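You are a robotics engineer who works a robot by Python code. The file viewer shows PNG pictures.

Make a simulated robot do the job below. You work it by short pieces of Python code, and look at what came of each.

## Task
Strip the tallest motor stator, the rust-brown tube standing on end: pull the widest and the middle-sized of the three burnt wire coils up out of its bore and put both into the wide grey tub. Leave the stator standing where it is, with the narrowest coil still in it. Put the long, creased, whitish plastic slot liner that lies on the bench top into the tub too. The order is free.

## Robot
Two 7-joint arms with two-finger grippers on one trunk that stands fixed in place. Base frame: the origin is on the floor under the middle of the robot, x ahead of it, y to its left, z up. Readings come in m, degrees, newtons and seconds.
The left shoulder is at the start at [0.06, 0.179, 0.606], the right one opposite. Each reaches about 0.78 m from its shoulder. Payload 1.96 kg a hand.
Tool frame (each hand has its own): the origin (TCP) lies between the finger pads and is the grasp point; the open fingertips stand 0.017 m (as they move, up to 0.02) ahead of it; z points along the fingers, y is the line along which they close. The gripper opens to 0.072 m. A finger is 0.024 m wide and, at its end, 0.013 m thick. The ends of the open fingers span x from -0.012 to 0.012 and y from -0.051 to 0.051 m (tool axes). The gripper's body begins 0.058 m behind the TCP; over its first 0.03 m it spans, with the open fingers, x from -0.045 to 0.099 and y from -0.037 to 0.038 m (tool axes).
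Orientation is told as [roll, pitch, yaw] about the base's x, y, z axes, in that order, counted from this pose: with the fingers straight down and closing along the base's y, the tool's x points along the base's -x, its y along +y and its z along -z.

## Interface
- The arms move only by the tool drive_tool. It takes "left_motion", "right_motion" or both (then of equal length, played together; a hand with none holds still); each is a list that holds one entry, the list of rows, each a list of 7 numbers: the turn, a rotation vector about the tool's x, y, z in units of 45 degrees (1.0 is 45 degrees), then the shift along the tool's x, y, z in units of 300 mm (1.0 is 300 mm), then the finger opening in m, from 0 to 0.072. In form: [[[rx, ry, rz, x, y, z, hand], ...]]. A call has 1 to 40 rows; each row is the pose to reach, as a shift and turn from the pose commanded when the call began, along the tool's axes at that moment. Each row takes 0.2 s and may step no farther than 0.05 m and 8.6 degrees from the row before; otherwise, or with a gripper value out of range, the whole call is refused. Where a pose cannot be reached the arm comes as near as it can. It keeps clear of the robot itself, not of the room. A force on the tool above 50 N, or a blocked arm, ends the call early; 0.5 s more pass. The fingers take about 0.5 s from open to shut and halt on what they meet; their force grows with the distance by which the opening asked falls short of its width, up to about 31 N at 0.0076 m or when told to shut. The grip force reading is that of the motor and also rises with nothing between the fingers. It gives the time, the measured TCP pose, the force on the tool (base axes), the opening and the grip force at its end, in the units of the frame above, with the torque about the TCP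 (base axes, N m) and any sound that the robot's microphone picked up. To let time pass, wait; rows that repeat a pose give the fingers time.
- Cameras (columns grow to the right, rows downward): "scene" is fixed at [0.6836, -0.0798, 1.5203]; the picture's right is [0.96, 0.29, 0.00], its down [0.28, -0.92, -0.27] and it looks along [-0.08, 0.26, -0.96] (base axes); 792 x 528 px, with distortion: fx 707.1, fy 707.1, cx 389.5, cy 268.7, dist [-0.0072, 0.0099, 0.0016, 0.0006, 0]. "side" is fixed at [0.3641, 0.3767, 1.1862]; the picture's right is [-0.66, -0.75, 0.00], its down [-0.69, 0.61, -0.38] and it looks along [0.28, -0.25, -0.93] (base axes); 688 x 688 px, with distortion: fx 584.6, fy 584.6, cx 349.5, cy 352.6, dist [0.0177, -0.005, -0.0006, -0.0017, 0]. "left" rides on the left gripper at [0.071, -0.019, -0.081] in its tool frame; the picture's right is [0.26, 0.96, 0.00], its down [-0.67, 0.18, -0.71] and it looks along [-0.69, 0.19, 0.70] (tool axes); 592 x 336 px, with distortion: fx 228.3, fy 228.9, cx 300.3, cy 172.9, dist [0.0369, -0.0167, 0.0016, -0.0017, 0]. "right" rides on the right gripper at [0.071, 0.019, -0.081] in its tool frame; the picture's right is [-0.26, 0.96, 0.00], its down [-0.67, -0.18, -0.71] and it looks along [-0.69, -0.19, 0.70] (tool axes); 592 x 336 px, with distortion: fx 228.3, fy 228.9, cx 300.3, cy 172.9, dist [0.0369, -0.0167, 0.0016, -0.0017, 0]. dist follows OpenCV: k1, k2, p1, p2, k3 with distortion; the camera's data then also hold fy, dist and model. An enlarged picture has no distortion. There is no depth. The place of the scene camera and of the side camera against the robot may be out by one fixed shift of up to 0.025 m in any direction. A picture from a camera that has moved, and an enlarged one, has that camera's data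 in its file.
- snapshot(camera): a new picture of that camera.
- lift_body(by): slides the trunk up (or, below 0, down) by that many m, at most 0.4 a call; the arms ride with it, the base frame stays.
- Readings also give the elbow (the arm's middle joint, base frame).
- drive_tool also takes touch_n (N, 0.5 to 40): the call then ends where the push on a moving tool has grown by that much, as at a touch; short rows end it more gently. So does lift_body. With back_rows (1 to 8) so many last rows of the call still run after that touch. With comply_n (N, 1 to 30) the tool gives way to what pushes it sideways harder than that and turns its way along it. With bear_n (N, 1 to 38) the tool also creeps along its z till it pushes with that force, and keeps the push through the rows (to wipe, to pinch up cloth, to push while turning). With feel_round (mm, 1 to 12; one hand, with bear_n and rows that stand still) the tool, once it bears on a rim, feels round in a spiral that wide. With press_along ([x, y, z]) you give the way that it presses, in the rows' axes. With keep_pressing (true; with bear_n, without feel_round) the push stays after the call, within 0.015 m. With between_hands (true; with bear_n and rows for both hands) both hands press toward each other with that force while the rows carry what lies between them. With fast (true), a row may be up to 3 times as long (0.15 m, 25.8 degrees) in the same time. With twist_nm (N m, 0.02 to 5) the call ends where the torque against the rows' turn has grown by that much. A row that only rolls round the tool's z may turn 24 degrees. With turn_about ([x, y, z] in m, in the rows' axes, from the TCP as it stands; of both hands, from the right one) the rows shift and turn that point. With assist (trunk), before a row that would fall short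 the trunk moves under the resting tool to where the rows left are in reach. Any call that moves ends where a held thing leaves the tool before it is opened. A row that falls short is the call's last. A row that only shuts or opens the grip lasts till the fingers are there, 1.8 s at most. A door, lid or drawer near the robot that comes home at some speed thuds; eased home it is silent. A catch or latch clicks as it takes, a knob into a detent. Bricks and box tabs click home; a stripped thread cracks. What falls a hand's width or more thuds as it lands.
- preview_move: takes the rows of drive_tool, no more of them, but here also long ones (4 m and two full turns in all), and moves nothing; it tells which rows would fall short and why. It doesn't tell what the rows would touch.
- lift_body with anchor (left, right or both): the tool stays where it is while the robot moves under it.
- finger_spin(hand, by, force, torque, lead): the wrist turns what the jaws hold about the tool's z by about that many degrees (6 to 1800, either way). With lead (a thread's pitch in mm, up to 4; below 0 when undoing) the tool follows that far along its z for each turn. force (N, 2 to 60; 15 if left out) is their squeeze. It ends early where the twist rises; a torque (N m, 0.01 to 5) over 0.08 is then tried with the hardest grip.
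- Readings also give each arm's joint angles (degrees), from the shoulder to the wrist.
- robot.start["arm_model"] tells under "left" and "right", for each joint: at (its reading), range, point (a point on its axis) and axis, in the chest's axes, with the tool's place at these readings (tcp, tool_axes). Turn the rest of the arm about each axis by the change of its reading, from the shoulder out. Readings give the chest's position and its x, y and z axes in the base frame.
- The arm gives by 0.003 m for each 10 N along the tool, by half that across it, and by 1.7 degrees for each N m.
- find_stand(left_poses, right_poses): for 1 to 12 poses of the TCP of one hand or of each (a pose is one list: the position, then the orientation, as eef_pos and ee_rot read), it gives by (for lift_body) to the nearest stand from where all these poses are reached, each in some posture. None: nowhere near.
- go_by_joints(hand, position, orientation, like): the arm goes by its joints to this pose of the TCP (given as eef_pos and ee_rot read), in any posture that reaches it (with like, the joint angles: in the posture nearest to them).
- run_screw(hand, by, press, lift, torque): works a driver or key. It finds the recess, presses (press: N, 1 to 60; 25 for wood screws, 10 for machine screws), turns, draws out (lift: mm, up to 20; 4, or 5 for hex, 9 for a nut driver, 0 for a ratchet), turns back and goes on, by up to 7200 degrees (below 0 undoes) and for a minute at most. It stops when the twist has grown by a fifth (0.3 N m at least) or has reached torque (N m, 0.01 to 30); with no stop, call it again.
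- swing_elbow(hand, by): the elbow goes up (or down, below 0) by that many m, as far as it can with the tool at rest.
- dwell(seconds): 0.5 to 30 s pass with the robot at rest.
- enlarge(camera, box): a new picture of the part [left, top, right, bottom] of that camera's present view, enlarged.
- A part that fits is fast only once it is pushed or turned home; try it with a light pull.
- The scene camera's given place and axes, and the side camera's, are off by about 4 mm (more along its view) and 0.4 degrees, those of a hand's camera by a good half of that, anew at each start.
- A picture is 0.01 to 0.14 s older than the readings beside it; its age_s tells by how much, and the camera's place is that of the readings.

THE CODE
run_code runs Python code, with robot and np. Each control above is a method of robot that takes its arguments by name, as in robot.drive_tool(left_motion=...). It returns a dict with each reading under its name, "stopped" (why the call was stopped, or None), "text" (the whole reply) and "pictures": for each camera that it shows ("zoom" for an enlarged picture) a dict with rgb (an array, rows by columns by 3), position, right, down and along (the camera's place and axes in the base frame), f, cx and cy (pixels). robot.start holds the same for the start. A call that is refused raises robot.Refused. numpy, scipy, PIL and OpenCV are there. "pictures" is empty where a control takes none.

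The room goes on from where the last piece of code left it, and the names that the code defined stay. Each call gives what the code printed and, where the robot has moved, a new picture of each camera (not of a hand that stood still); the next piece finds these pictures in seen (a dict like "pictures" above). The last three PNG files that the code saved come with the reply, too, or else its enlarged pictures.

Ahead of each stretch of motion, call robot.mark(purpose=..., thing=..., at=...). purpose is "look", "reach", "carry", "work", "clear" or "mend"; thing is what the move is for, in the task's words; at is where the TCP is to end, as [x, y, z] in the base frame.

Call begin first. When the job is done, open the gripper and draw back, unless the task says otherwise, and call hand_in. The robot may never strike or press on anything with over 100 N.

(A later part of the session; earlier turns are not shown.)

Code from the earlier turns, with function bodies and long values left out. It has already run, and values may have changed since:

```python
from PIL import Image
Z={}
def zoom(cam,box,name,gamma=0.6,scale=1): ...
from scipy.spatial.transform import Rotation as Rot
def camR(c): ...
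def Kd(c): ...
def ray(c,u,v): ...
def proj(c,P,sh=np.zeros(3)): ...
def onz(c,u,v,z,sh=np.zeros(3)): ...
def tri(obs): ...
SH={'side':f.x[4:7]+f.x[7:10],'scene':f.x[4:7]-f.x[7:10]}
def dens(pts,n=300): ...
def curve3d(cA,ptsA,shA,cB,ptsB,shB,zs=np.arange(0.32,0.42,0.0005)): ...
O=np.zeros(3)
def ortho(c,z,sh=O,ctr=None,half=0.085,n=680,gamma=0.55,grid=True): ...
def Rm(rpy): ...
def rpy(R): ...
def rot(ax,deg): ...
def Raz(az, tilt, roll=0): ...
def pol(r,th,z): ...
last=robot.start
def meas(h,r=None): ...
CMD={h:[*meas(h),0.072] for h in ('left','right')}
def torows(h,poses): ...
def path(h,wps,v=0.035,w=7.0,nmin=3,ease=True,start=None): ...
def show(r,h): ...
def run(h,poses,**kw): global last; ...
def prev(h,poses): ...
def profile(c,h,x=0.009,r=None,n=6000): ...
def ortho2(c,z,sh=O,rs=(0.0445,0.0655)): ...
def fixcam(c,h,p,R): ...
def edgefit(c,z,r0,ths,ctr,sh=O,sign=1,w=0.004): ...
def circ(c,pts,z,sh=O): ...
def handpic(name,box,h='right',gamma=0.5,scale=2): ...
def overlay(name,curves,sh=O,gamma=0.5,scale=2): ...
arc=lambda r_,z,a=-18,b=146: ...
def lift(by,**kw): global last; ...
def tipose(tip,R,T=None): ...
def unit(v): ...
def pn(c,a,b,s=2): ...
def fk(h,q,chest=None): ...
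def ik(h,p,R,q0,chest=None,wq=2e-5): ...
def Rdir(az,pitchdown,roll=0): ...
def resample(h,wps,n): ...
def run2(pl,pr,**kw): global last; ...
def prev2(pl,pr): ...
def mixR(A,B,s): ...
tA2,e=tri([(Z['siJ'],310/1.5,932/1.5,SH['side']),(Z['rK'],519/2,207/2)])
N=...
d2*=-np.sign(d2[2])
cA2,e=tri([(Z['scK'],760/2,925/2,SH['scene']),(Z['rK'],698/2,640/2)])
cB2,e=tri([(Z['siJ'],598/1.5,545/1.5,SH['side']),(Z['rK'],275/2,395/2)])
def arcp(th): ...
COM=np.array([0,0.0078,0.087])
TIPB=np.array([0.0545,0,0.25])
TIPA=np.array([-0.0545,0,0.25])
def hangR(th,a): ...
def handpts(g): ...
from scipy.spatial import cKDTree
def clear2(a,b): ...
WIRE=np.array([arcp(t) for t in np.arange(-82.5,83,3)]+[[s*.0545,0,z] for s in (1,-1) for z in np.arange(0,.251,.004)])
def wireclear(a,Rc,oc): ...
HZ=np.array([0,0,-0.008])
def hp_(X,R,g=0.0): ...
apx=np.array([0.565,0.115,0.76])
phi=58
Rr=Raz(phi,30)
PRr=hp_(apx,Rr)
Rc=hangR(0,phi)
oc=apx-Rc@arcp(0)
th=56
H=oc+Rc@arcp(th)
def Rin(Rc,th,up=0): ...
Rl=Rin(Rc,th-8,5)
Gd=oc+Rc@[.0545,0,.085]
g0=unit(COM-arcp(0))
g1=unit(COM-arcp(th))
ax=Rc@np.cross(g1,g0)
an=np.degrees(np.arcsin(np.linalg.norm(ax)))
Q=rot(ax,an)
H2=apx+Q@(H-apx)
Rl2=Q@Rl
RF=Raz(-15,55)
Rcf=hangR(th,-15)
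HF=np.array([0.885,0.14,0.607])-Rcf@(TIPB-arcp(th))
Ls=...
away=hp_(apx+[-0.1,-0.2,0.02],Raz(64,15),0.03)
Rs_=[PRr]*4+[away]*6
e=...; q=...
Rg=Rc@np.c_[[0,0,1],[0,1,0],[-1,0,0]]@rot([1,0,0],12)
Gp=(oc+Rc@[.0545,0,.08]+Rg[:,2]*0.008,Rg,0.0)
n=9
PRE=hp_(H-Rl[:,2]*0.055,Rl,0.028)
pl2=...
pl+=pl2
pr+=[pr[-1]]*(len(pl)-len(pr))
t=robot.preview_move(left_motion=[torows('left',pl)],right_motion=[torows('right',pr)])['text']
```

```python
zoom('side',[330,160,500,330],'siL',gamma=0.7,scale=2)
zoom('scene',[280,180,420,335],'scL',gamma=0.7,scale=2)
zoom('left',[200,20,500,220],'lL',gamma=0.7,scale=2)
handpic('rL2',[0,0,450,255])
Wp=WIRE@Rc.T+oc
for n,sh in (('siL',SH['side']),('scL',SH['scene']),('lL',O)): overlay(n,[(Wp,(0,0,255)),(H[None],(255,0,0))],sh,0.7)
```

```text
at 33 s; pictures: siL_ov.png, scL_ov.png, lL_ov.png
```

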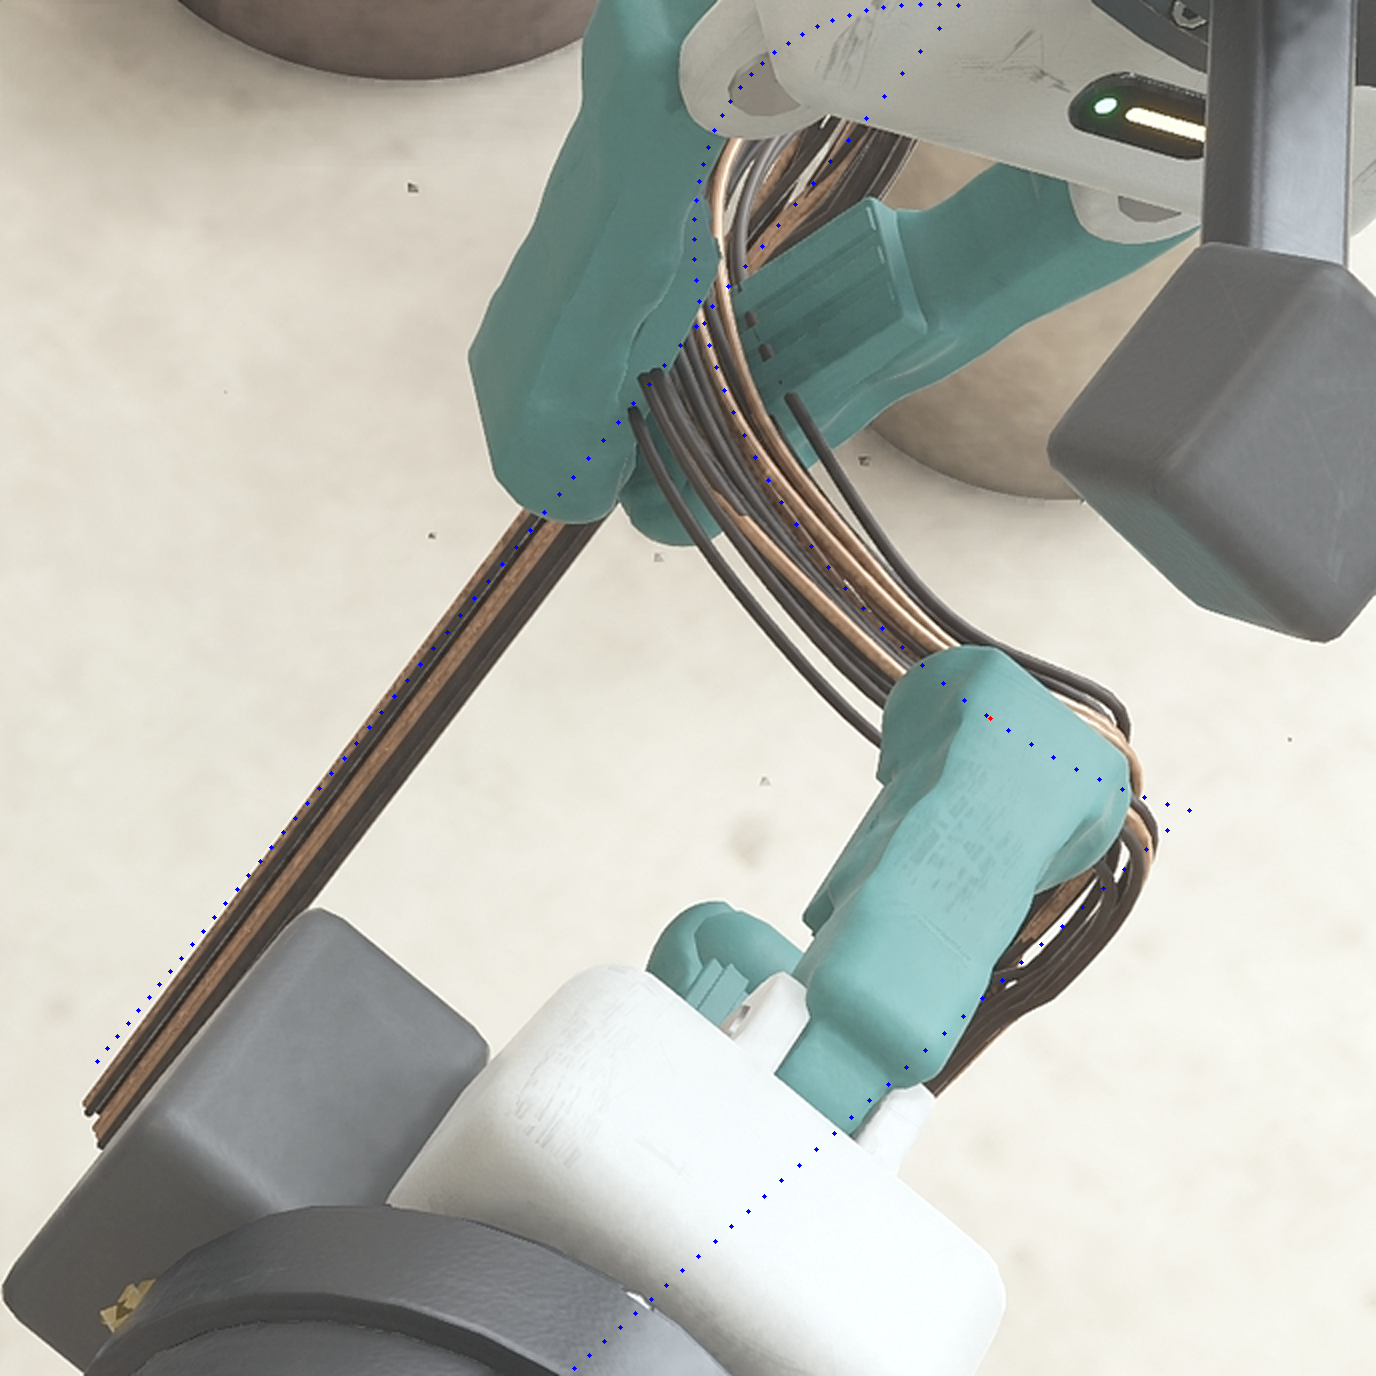

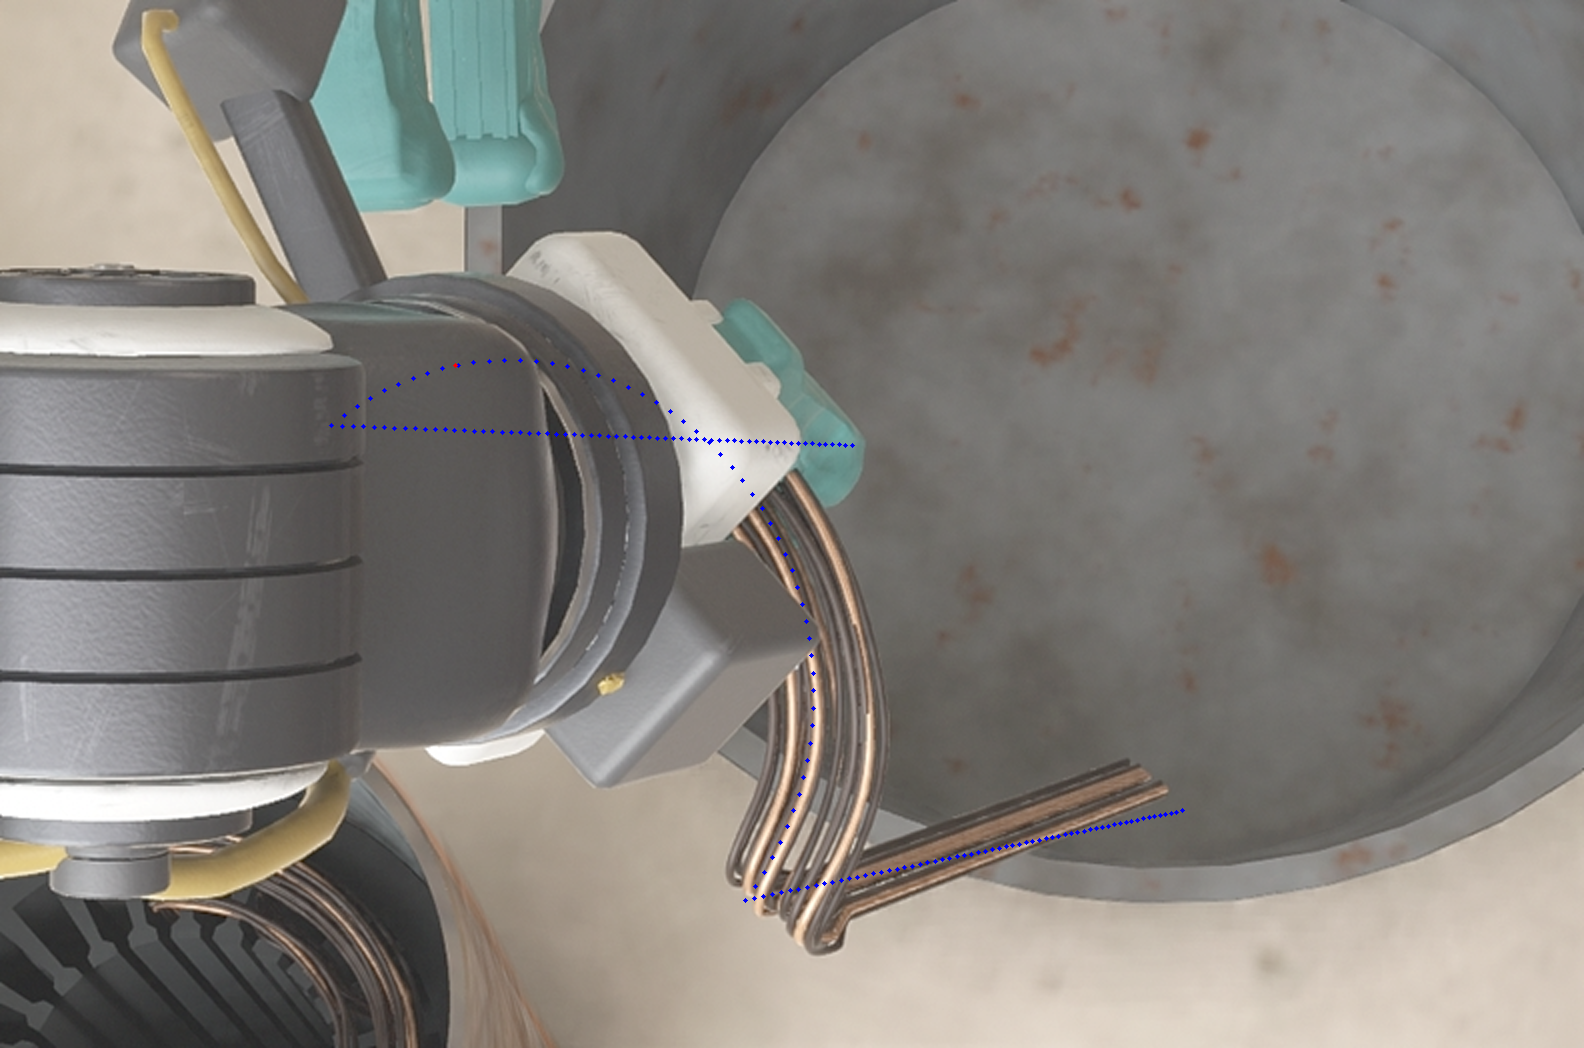

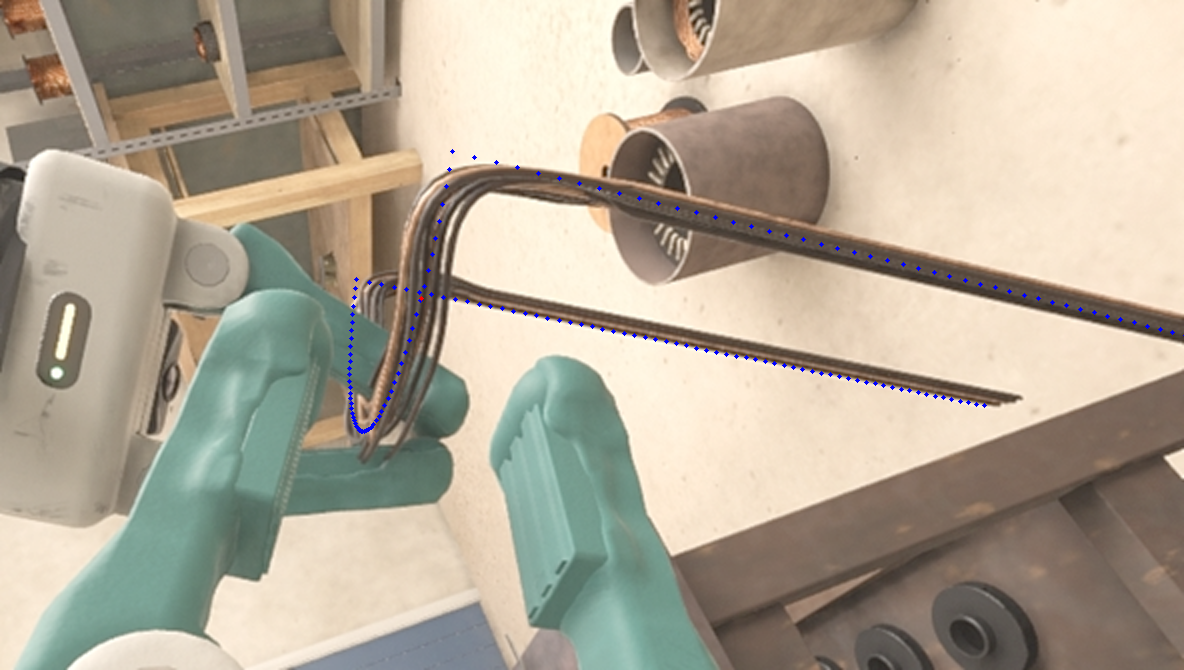

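```python
H=H+Rc[:,2]*0.0015
A=hp_(H+Rl[:,2]*0.001,Rl,0.028)
ps=path('left',[A],v=0.016)+[(A[0],Rl,0.0)]
prev('left',ps)
r=run('left',ps);show(r,'right')
zoom('side',[380,160,500,300],'siM2',gamma=0.7,scale=1.5)
zoom('left',[200,20,500,220],'lM',gamma=0.7,scale=2);
```

```text
7 every row is in reach
t 35.3 stop None {'eef_pos': [0.5173, 0.1121, 0.7451], 'ee_rot': [-68.0, -17.9, 13.3], 'force': [0.6, 0.2, -0.7], 'moment': [0.03, -0.02, -0.02], 'finger_gap': 0.0, 'gripper_force': 29.5, 'joint angles': [58.5, 68.8, 55.1, 102.9, 32.5, 36.2, -53.8], 'elbow': [0.222, 0.3835, 0.9933]} chest z 0.9142
{"left joints allow a turn about the tool's z of": [180.0, -240.0]}
t 35.3 stop None {'eef_pos': [0.5675, 0.1169, 0.7532], 'ee_rot': [29.8, 0.4, -32.2], 'force': [-0.2, -0.4, -2.0], 'moment': [-0.01, -0.02, 0.02], 'finger_gap': 0.0, 'gripper_force': 26.6, 'joint angles': [-18.1, 49.3, 10.9, 75.7, 16.2, 31.5, 43.7], 'elbow': [0.2727, -0.101, 1.0653]} chest z 0.9142
{"left joints allow a turn about the tool's z of": [180.0, -240.0]}
at 35 s; pictures: scene, left, side, siM2.png, lM.png
```

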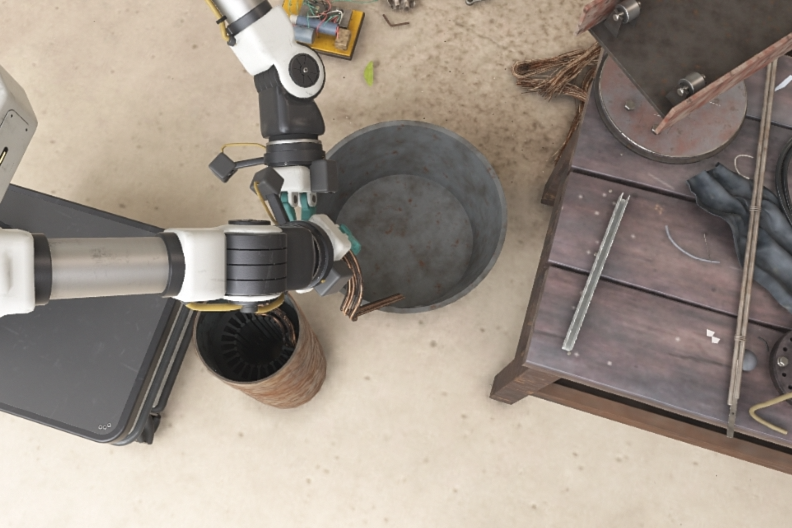

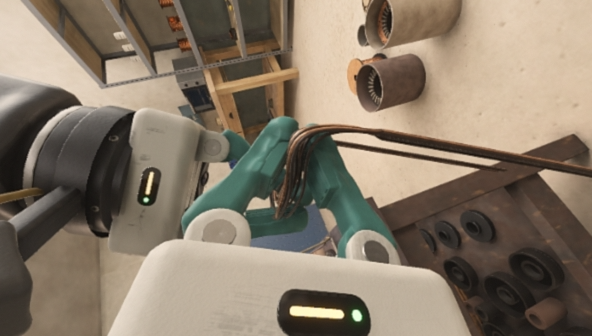

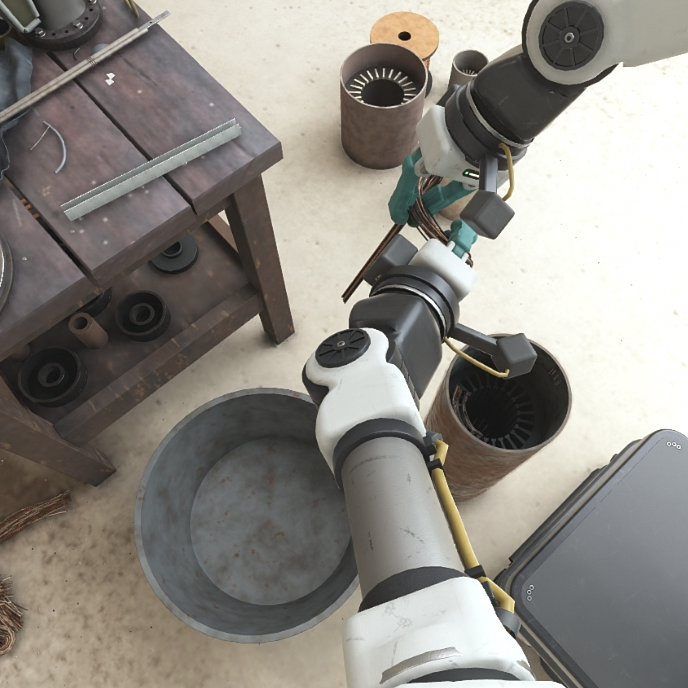

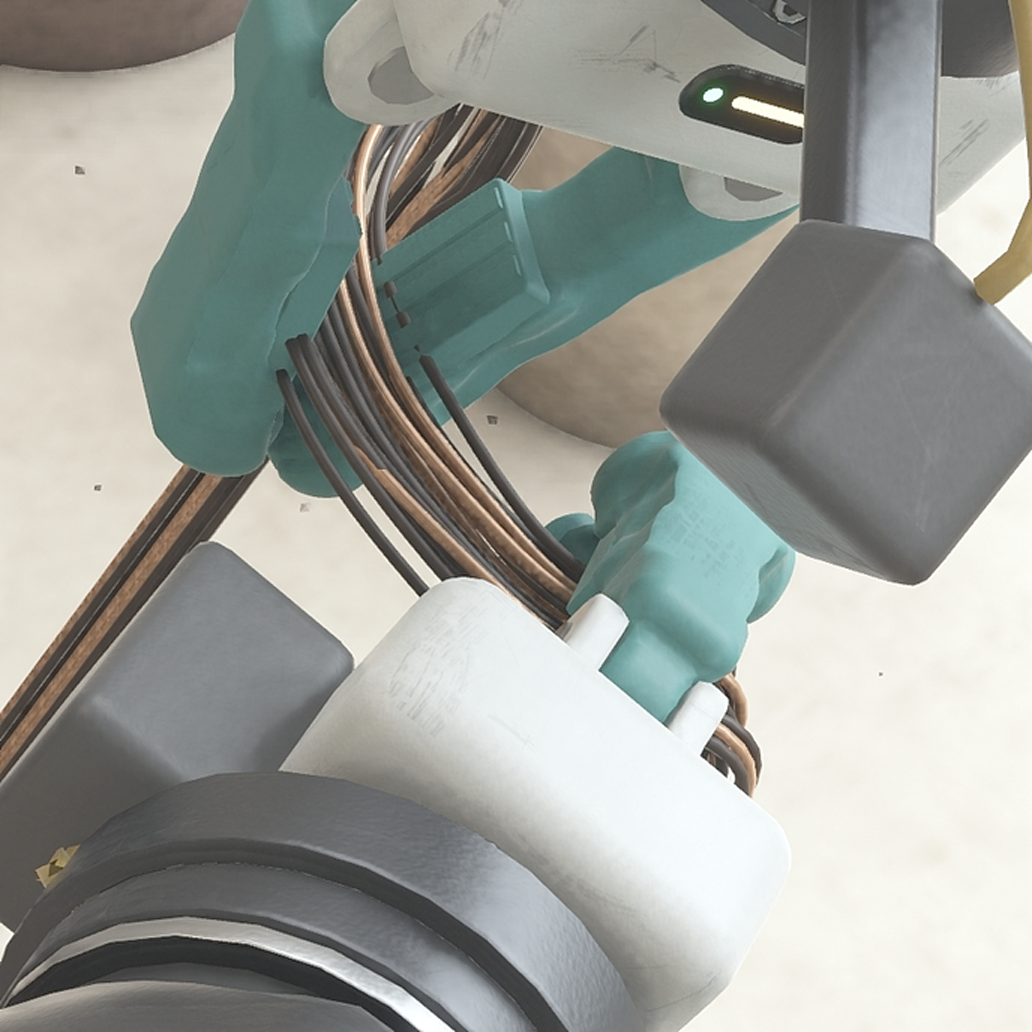

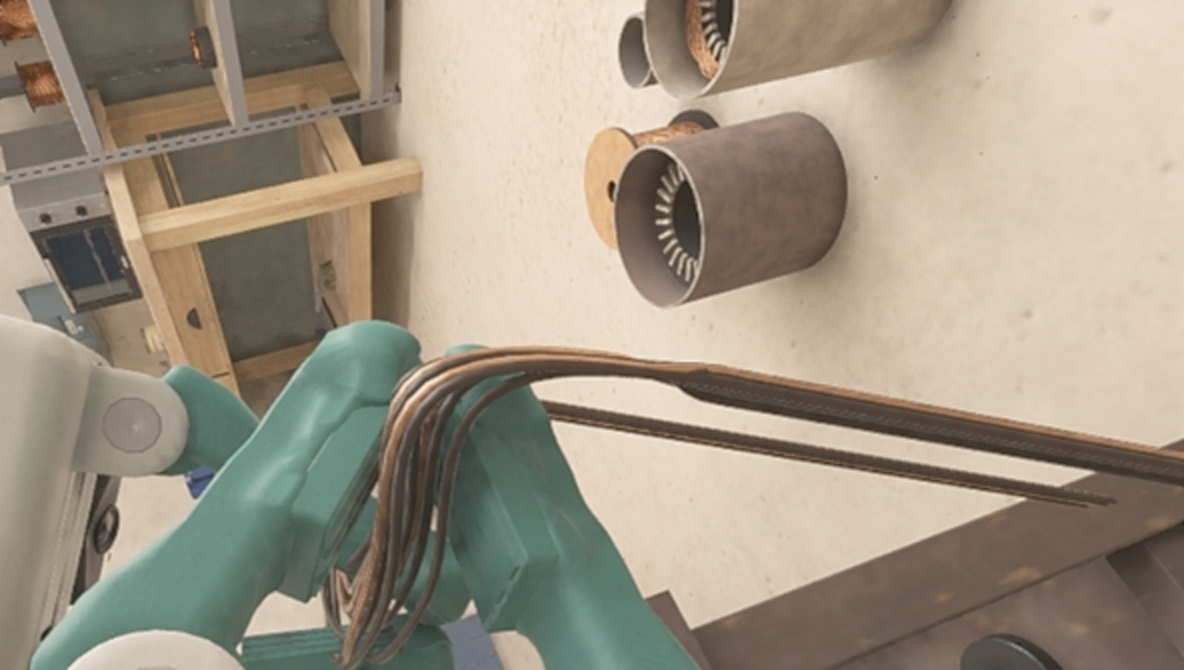

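```python
pL,RL,_=CMD['left'];pR,RR,_=CMD['right']
ss=np.array([0.05,0.15,0.29,0.44,0.59,0.73,0.86,0.95,1.0])
an=29
pl=[(H+rot(ax,an*s)@(pL-H),rot(ax,an*s)@RL,0.0) for s in ss]
pr=[(H+rot(ax,an*s)@(pR-H),rot(ax,an*s)@RR,0.0) for s in ss]
Q=rot(ax,an);Rc2=Q@Rc;oc2=H+Q@(oc-H)
print(oc2+Rc2@TIPA,oc2+Rc2@TIPB,pl[-1][1].round(2),pr[-1][1].round(2))
print([clear2(pl[-1],(pr[-1][0],pr[-1][1],g)).round(4) for g in (0,0.016,0.022)])
t=robot.preview_move(left_motion=[torows('left',pl)],right_motion=[torows('right',pr)])['text'];print(t)
if 'every row' in t:
    r=run2(pl,pr)
    zoom('left',[200,20,500,220],'lN',gamma=0.7,scale=2)
    overlay('lN',[(WIRE@Rc2.T+oc2,(0,0,255))],O,0.7)
```

```text
[0.51428428 0.15193005 0.48135742] [0.43408044 0.20835903 0.52894012] [[-0.96 -0.25  0.1 ]
 [-0.21  0.48 -0.85]
 [ 0.16 -0.84 -0.52]] [[-0.74  0.65 -0.18]
 [ 0.52  0.71  0.47]
 [ 0.44  0.25 -0.86]]
[np.float64(0.0111), np.float64(0.0102), np.float64(0.0094)]
right hand would fall short: row 7, 8, 9 (row 7: joint 6 at its end (1 is at the shoulder); short by 0.006 m and 6.0 degrees; another posture of the arm reaches the last pose; with assist the robot looks for a place from which the rows are in reach)
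at 35 s; pictures: scene, side
```

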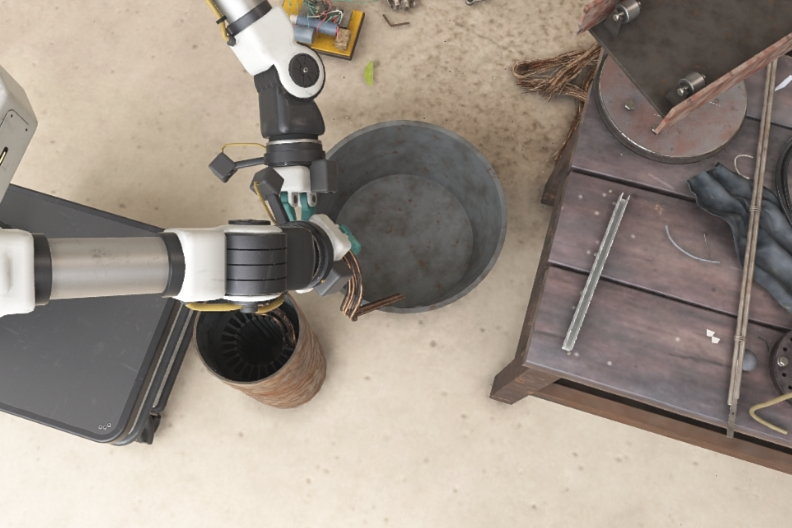

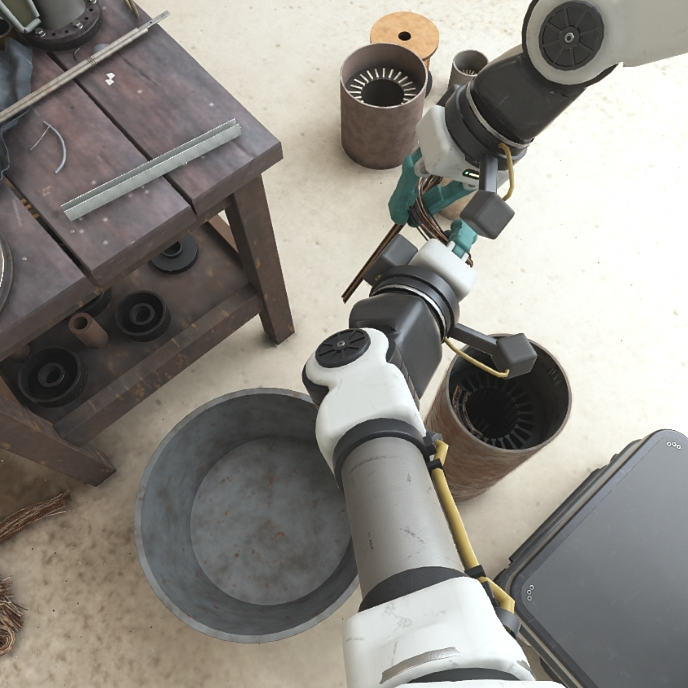

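```python
rv=RR.T@unit(ax)*an;print(rv)
apx=pR+RR@HZ
pr=[hp_(H+rot(ax,an*s)@(apx-H),RR@Rot.from_rotvec(rv*[0.3,0.45,0.9]*s,degrees=True).as_matrix()) for s in ss]
cl=[clear2(a,b).round(4) for a,b in zip(pl,pr)];print(cl,clear2(pl[-1],(pr[-1][0],pr[-1][1],0.022)))
t=robot.preview_move(left_motion=[torows('left',pl)],right_motion=[torows('right',pr)])['text'];print(t)
if 'every row' in t and min(cl)>0.004:
    r=run2(pl,pr)
    zoom('left',[200,20,500,220],'lN',gamma=0.7,scale=2)
    overlay('lN',[(WIRE@Rc2.T+oc2,(0,0,255))],O,0.7)
```

```text
[12.61484805 22.61413732 13.05627827]
[np.float64(0.0109), np.float64(0.0105), np.float64(0.01), np.float64(0.0092), np.float64(0.0086), np.float64(0.0081), np.float64(0.0071), np.float64(0.0058), np.float64(0.0052)] 0.005232852250400302
every row is in reach
t 37.6 stop None {'eef_pos': [0.5152, 0.113, 0.7432], 'ee_rot': [-58.4, 9.5, 12.7], 'force': [1.6, 0.1, 0.5], 'moment': [-0.02, -0.05, -0.01], 'finger_gap': 0.0, 'gripper_force': 26.1, 'joint angles': [43.9, 58.3, 41.9, 93.9, 30.7, 50.9, -20.1], 'elbow': [0.2503, 0.3298, 1.0317]} chest z 0.9142
{"left joints allow a turn about the tool's z of": [200.0, -200.0], "right joints allow a turn about the tool's z of": [140.0, -250.0]}
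t 37.6 stop None {'eef_pos': [0.5649, 0.1174, 0.7282], 'ee_rot': [25.1, 14.6, -37.5], 'force': [-0.4, -0.2, -1.0], 'moment': [0.0, -0.03, 0.0], 'finger_gap': 0.0, 'gripper_force': 26.0, 'joint angles': [-15.9, 58.0, 12.3, 64.7, 20.5, 44.4, 48.8], 'elbow': [0.2947, -0.1024, 1.028]} chest z 0.9142
{"left joints allow a turn about the tool's z of": [200.0, -200.0], "right joints allow a turn about the tool's z of": [140.0, -250.0]}
at 38 s; pictures: scene, right, left, side, lN.png, lN_ov.png
```

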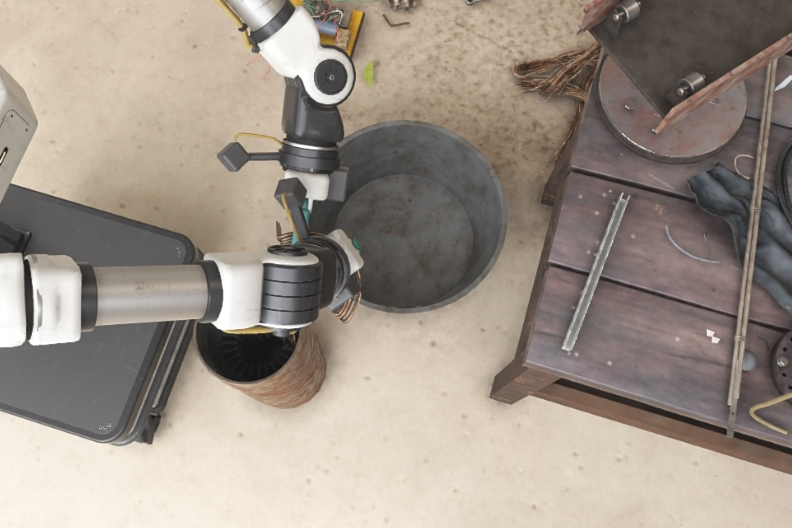

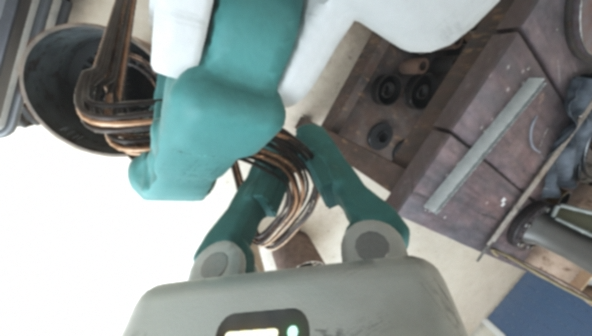

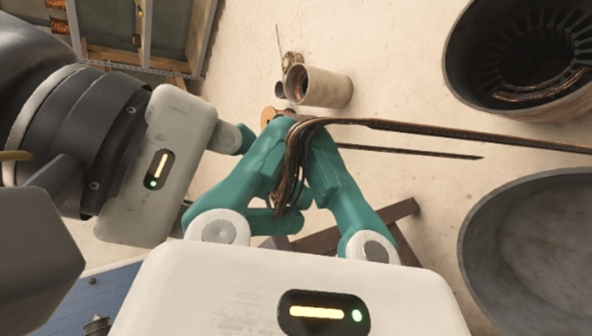

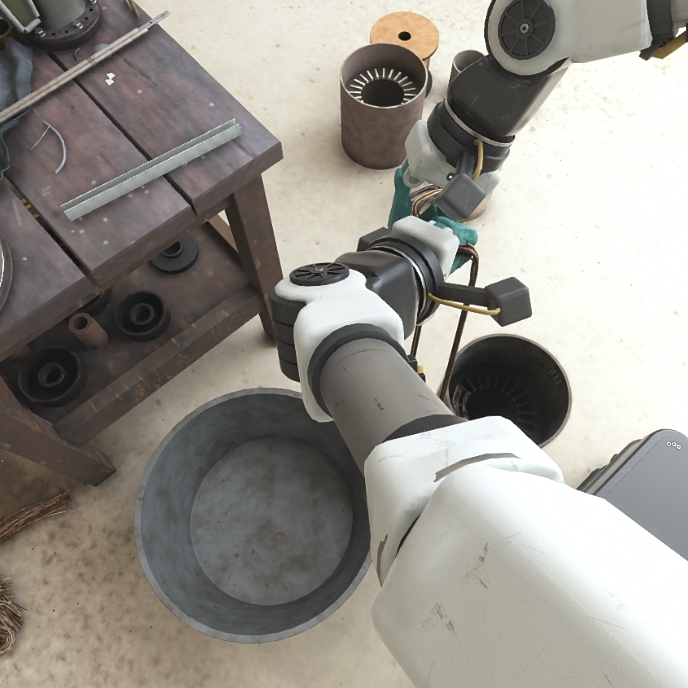

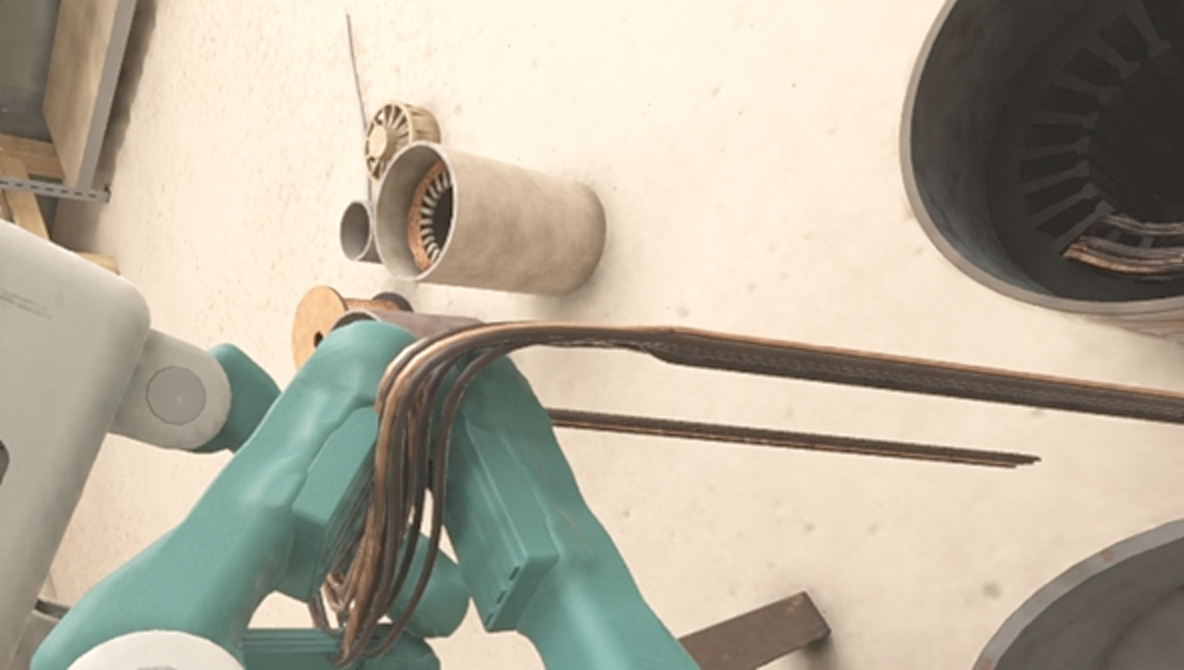

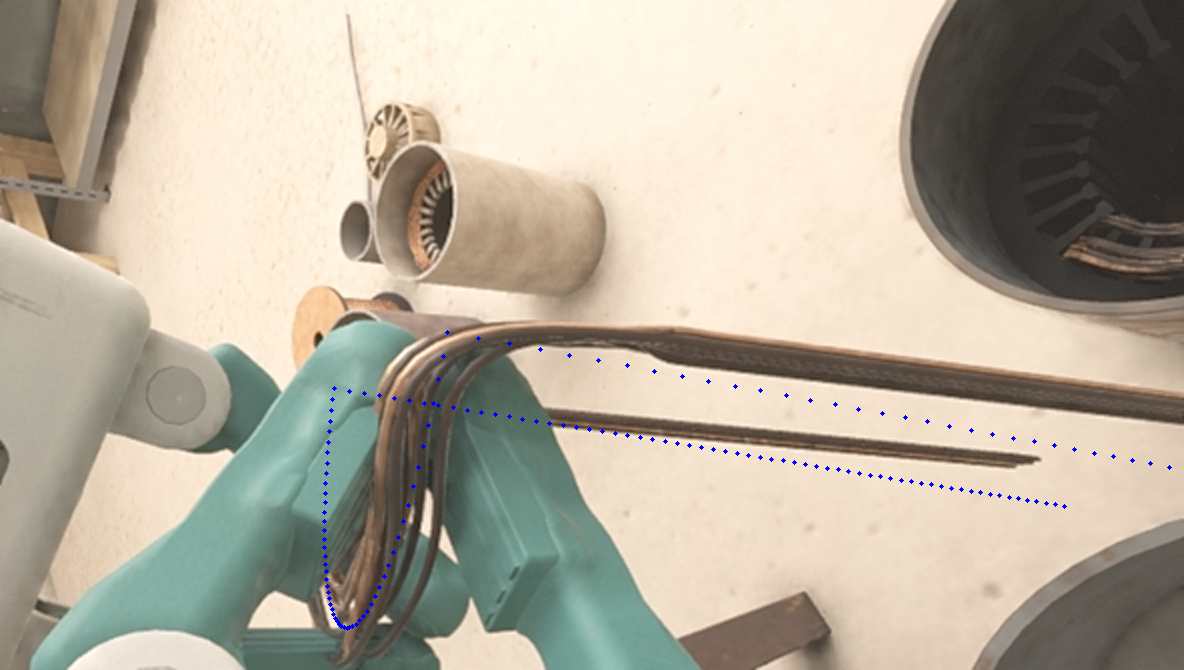

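```python
pR,RR,_=CMD['right']
PARK=(np.array([0.47,-0.10,0.83]),Raz(55,32),0.022)
pr=[(pR,RR,0.02)]+path('right',[(pR-RR[:,2]*0.04,mixR(RR,PARK[1],0.25),0.02),(pR-RR[:,2]*0.065+[0,-0.04,0],mixR(RR,PARK[1],0.6),0.02),(PARK[0],PARK[1],0.02)],start=(pR,RR,0.02),v=0.028)
print([(clear2(CMD['left'],b).round(3).item(),wireclear(b,Rc2,oc2).round(3).item()) for b in pr])
t=robot.preview_move(right_motion=[torows('right',pr)])['text'];print(t)
if 'every row' in t:
    robot.mark(purpose='clear',thing='widest coil, now hanging in the left hand',at=PARK[0].tolist())
    r=run('right',pr);show(r,'left')
```

```text
[(0.005, 0.007), (0.006, 0.003), (0.006, 0.004), (0.014, 0.022), (0.036, 0.045), (0.059, 0.063), (0.079, 0.083), (0.097, 0.103), (0.116, 0.123), (0.135, 0.143), (0.154, 0.165), (0.17, 0.181), (0.178, 0.188)]
every row is in reach
t 40.9 stop None {'eef_pos': [0.4696, -0.102, 0.8294], 'ee_rot': [32.1, 0.1, -35.2], 'force': [1.0, 0.9, 0.7], 'moment': [0.02, -0.01, 0.01], 'finger_gap': 0.02, 'gripper_force': 0.1, 'joint angles': [22.1, 13.6, 23.1, 118.7, 37.4, 35.5, 6.4], 'elbow': [0.1484, -0.2013, 1.1731]} chest z 0.9136
{"right joints allow a turn about the tool's z of": [170.0, -250.0]}
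t 40.9 stop None {'eef_pos': [0.5152, 0.1136, 0.7428], 'ee_rot': [-58.4, 9.4, 12.7], 'force': [0.0, 0.1, 0.1], 'moment': [0.02, -0.05, 0.01], 'finger_gap': 0.0, 'gripper_force': 27.3, 'joint angles': [43.8, 58.4, 41.9, 93.8, 30.7, 50.9, -20.1], 'elbow': [0.2522, 0.3309, 1.0356]} chest z 0.9136
{"right joints allow a turn about the tool's z of": [170.0, -250.0]}
at 41 s; pictures: scene, right, side
```

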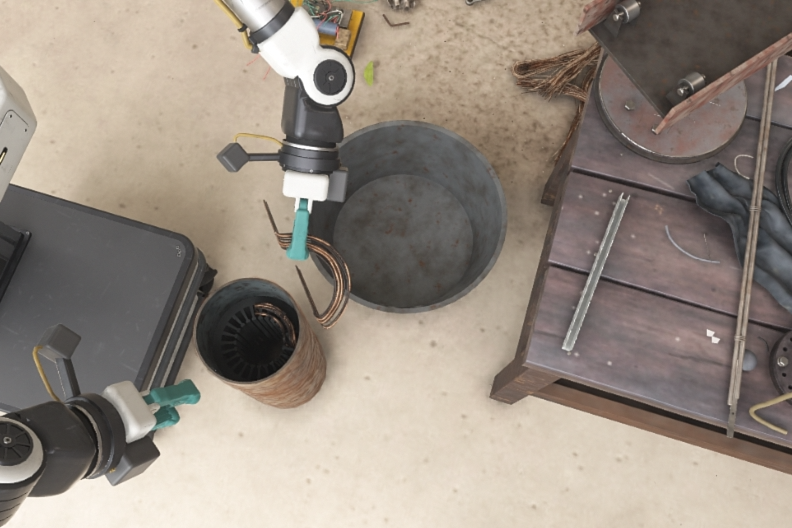

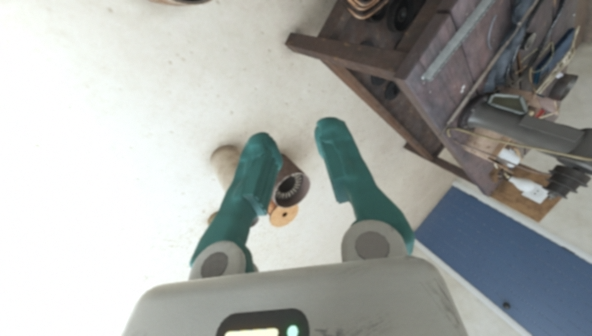

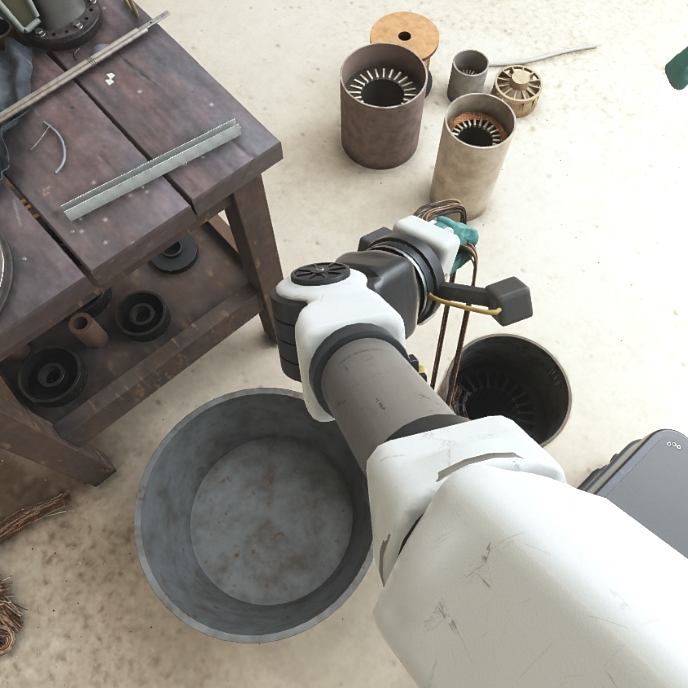

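```python
zoom('scene',[235,290,310,365],'scMid',gamma=0.5,scale=1.5)
pL,RL,_=CMD['left']
print('a',np.degrees(np.arctan2(RL[1,0],RL[0,0]))-90+360)
th=58
wp=[hp_([0.52,0.19,0.725],Raz(92,-30)),hp_([0.545,0.225,0.72],Raz(62,2)),hp_([0.60,0.20,0.78],Raz(22,32)),hp_([0.67,0.13,0.86],Raz(-15,55))]
ps=path('left',wp,v=0.022,w=6)
t=robot.preview_move(left_motion=[torows('left',ps)])['text'];print(t,len(ps))
q=np.array(last['left_joint angles'])
for i,(p_,R_,g) in enumerate(ps):
    q,e=ik('left',p_,R_,q)
    a=np.degrees(np.arctan2(R_[1,0],R_[0,0]))-90;Rh=hangR(th,a);X=p_+R_@HZ
    if i%3==0 or i==len(ps)-1: print(q.round(0),round(e,4),fk('left',q)[2][3].round(2),'xz %.2f'%R_[2,0],(X+Rh@(TIPA-arcp(th))).round(3),(X+Rh@(TIPB-arcp(th))).round(3))
if 'every row' in t:
    robot.mark(purpose='reach',thing='slot liner (beyond the hands, reached with a leg of the held coil)',at=hp_(HF,RF)[0].round(4).tolist())
    r=run('left',ps)
```

```text
a 102.52033078174975
every row is in reach 31
[ 43.  58.  41.  93.  29.  52. -20.] 0.0 [0.25 0.33 1.04] xz 0.15 [0.509 0.159 0.477] [0.441 0.227 0.528]
[ 39.  53.  34.  91.  19.  52. -18.] 0.0 [0.26 0.31 1.05] xz 0.06 [0.513 0.197 0.464] [0.45  0.27  0.515]
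[ 32.  50.  27.  88.   8.  52. -18.] 0.0 [0.26 0.28 1.07] xz -0.01 [0.522 0.227 0.456] [0.469 0.308 0.507]
[ 25.  48.  22.  85.  -3.  52. -19.] 0.0 [0.27 0.26 1.07] xz -0.03 [0.536 0.246 0.453] [0.501 0.336 0.504]
[ 19.  48.  18.  84. -14.  51. -21.] 0.0 [0.28 0.24 1.07] xz -0.02 [0.554 0.254 0.452] [0.54  0.35  0.503]
[ 12.  46.  14.  85. -25.  47. -24.] 0.0 [0.28 0.22 1.08] xz 0.02 [0.576 0.248 0.457] [0.584 0.344 0.508]
[  8.  42.  12.  89. -34.  39. -26.] 0.0 [0.27 0.2  1.09] xz 0.01 [0.6   0.235 0.478] [0.629 0.326 0.529]
[  6.  38.  10.  93. -43.  28. -30.] 0.0 [0.25 0.19 1.11] xz 0.00 [0.625 0.217 0.505] [0.676 0.298 0.556]
[  7.  36.  12.  94. -49.  17. -37.] 0.0 [0.25 0.19 1.11] xz -0.01 [0.654 0.189 0.535] [0.724 0.255 0.586]
[ 13.  36.  19.  92. -52.   7. -47.] 0.0 [0.25 0.21 1.11] xz -0.01 [0.682 0.151 0.567] [0.767 0.196 0.618]
[ 24.  41.  35.  88. -56.   5. -59.] 0.0 [0.25 0.24 1.1 ] xz -0.00 [0.702 0.121 0.591] [0.794 0.15  0.642]
t 47.5 stop None {'eef_pos': [0.675, 0.1282, 0.8563], 'ee_rot': [55.1, 0.1, -105.0], 'force': [-0.5, 0.5, -2.4], 'moment': [0.0, 0.0, -0.02], 'finger_gap': 0.0, 'gripper_force': 26.6, 'joint angles': [22.6, 40.5, 33.0, 88.3, -53.7, 3.8, -59.8], 'elbow': [0.2473, 0.2397, 1.1008]} chest z 0.9136
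{"left joints allow a turn about the tool's z of": [130.0, -350.0]}
at 47 s; pictures: scene, left, side, scMid.png
```

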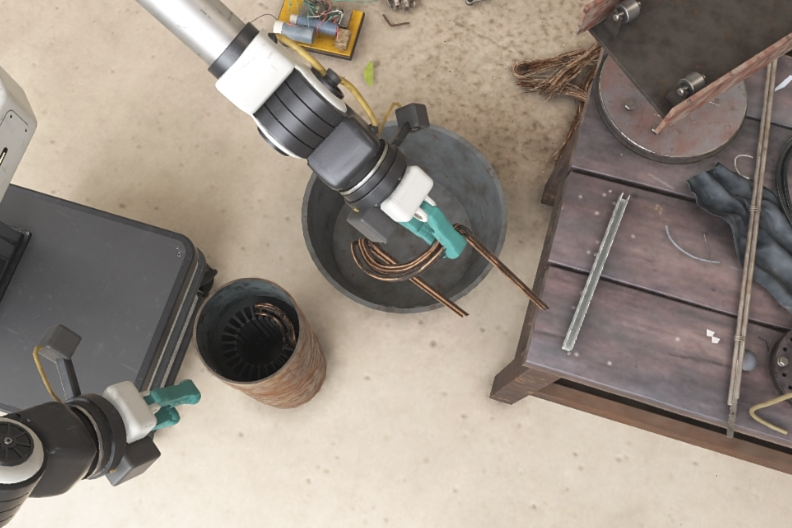

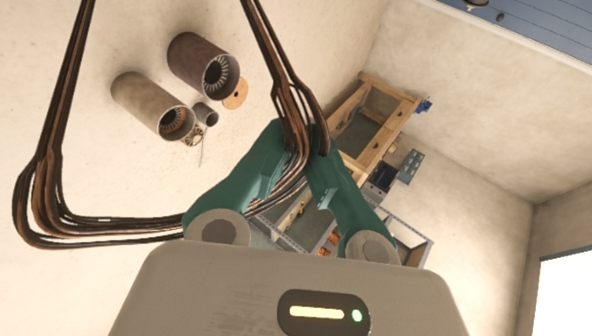

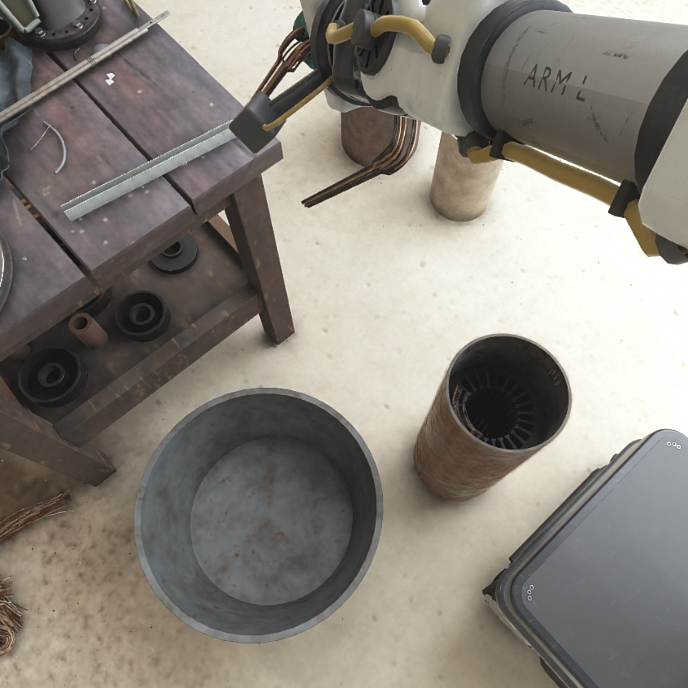

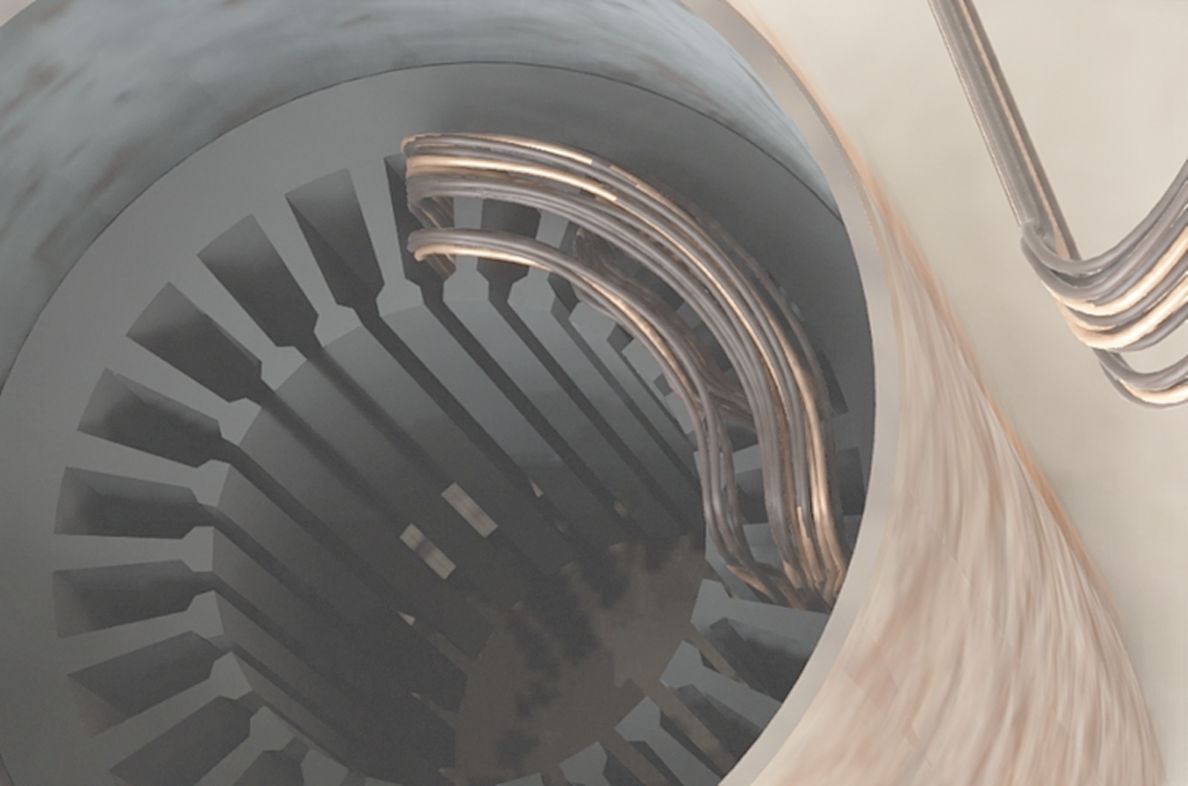

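```python
zoom('scene',[335,200,600,365],'scP',gamma=0.8,scale=2)
zoom('side',[200,10,430,240],'siP',gamma=0.8,scale=2)
Z['lP']=robot.snapshot(camera='left')['pictures']['left']
Image.fromarray(Z['lP']['rgb']).resize((1184,672),Image.BICUBIC).save('lP.png')
```

```text
at 47 s; pictures: scP.png, siP.png, lP.png
```

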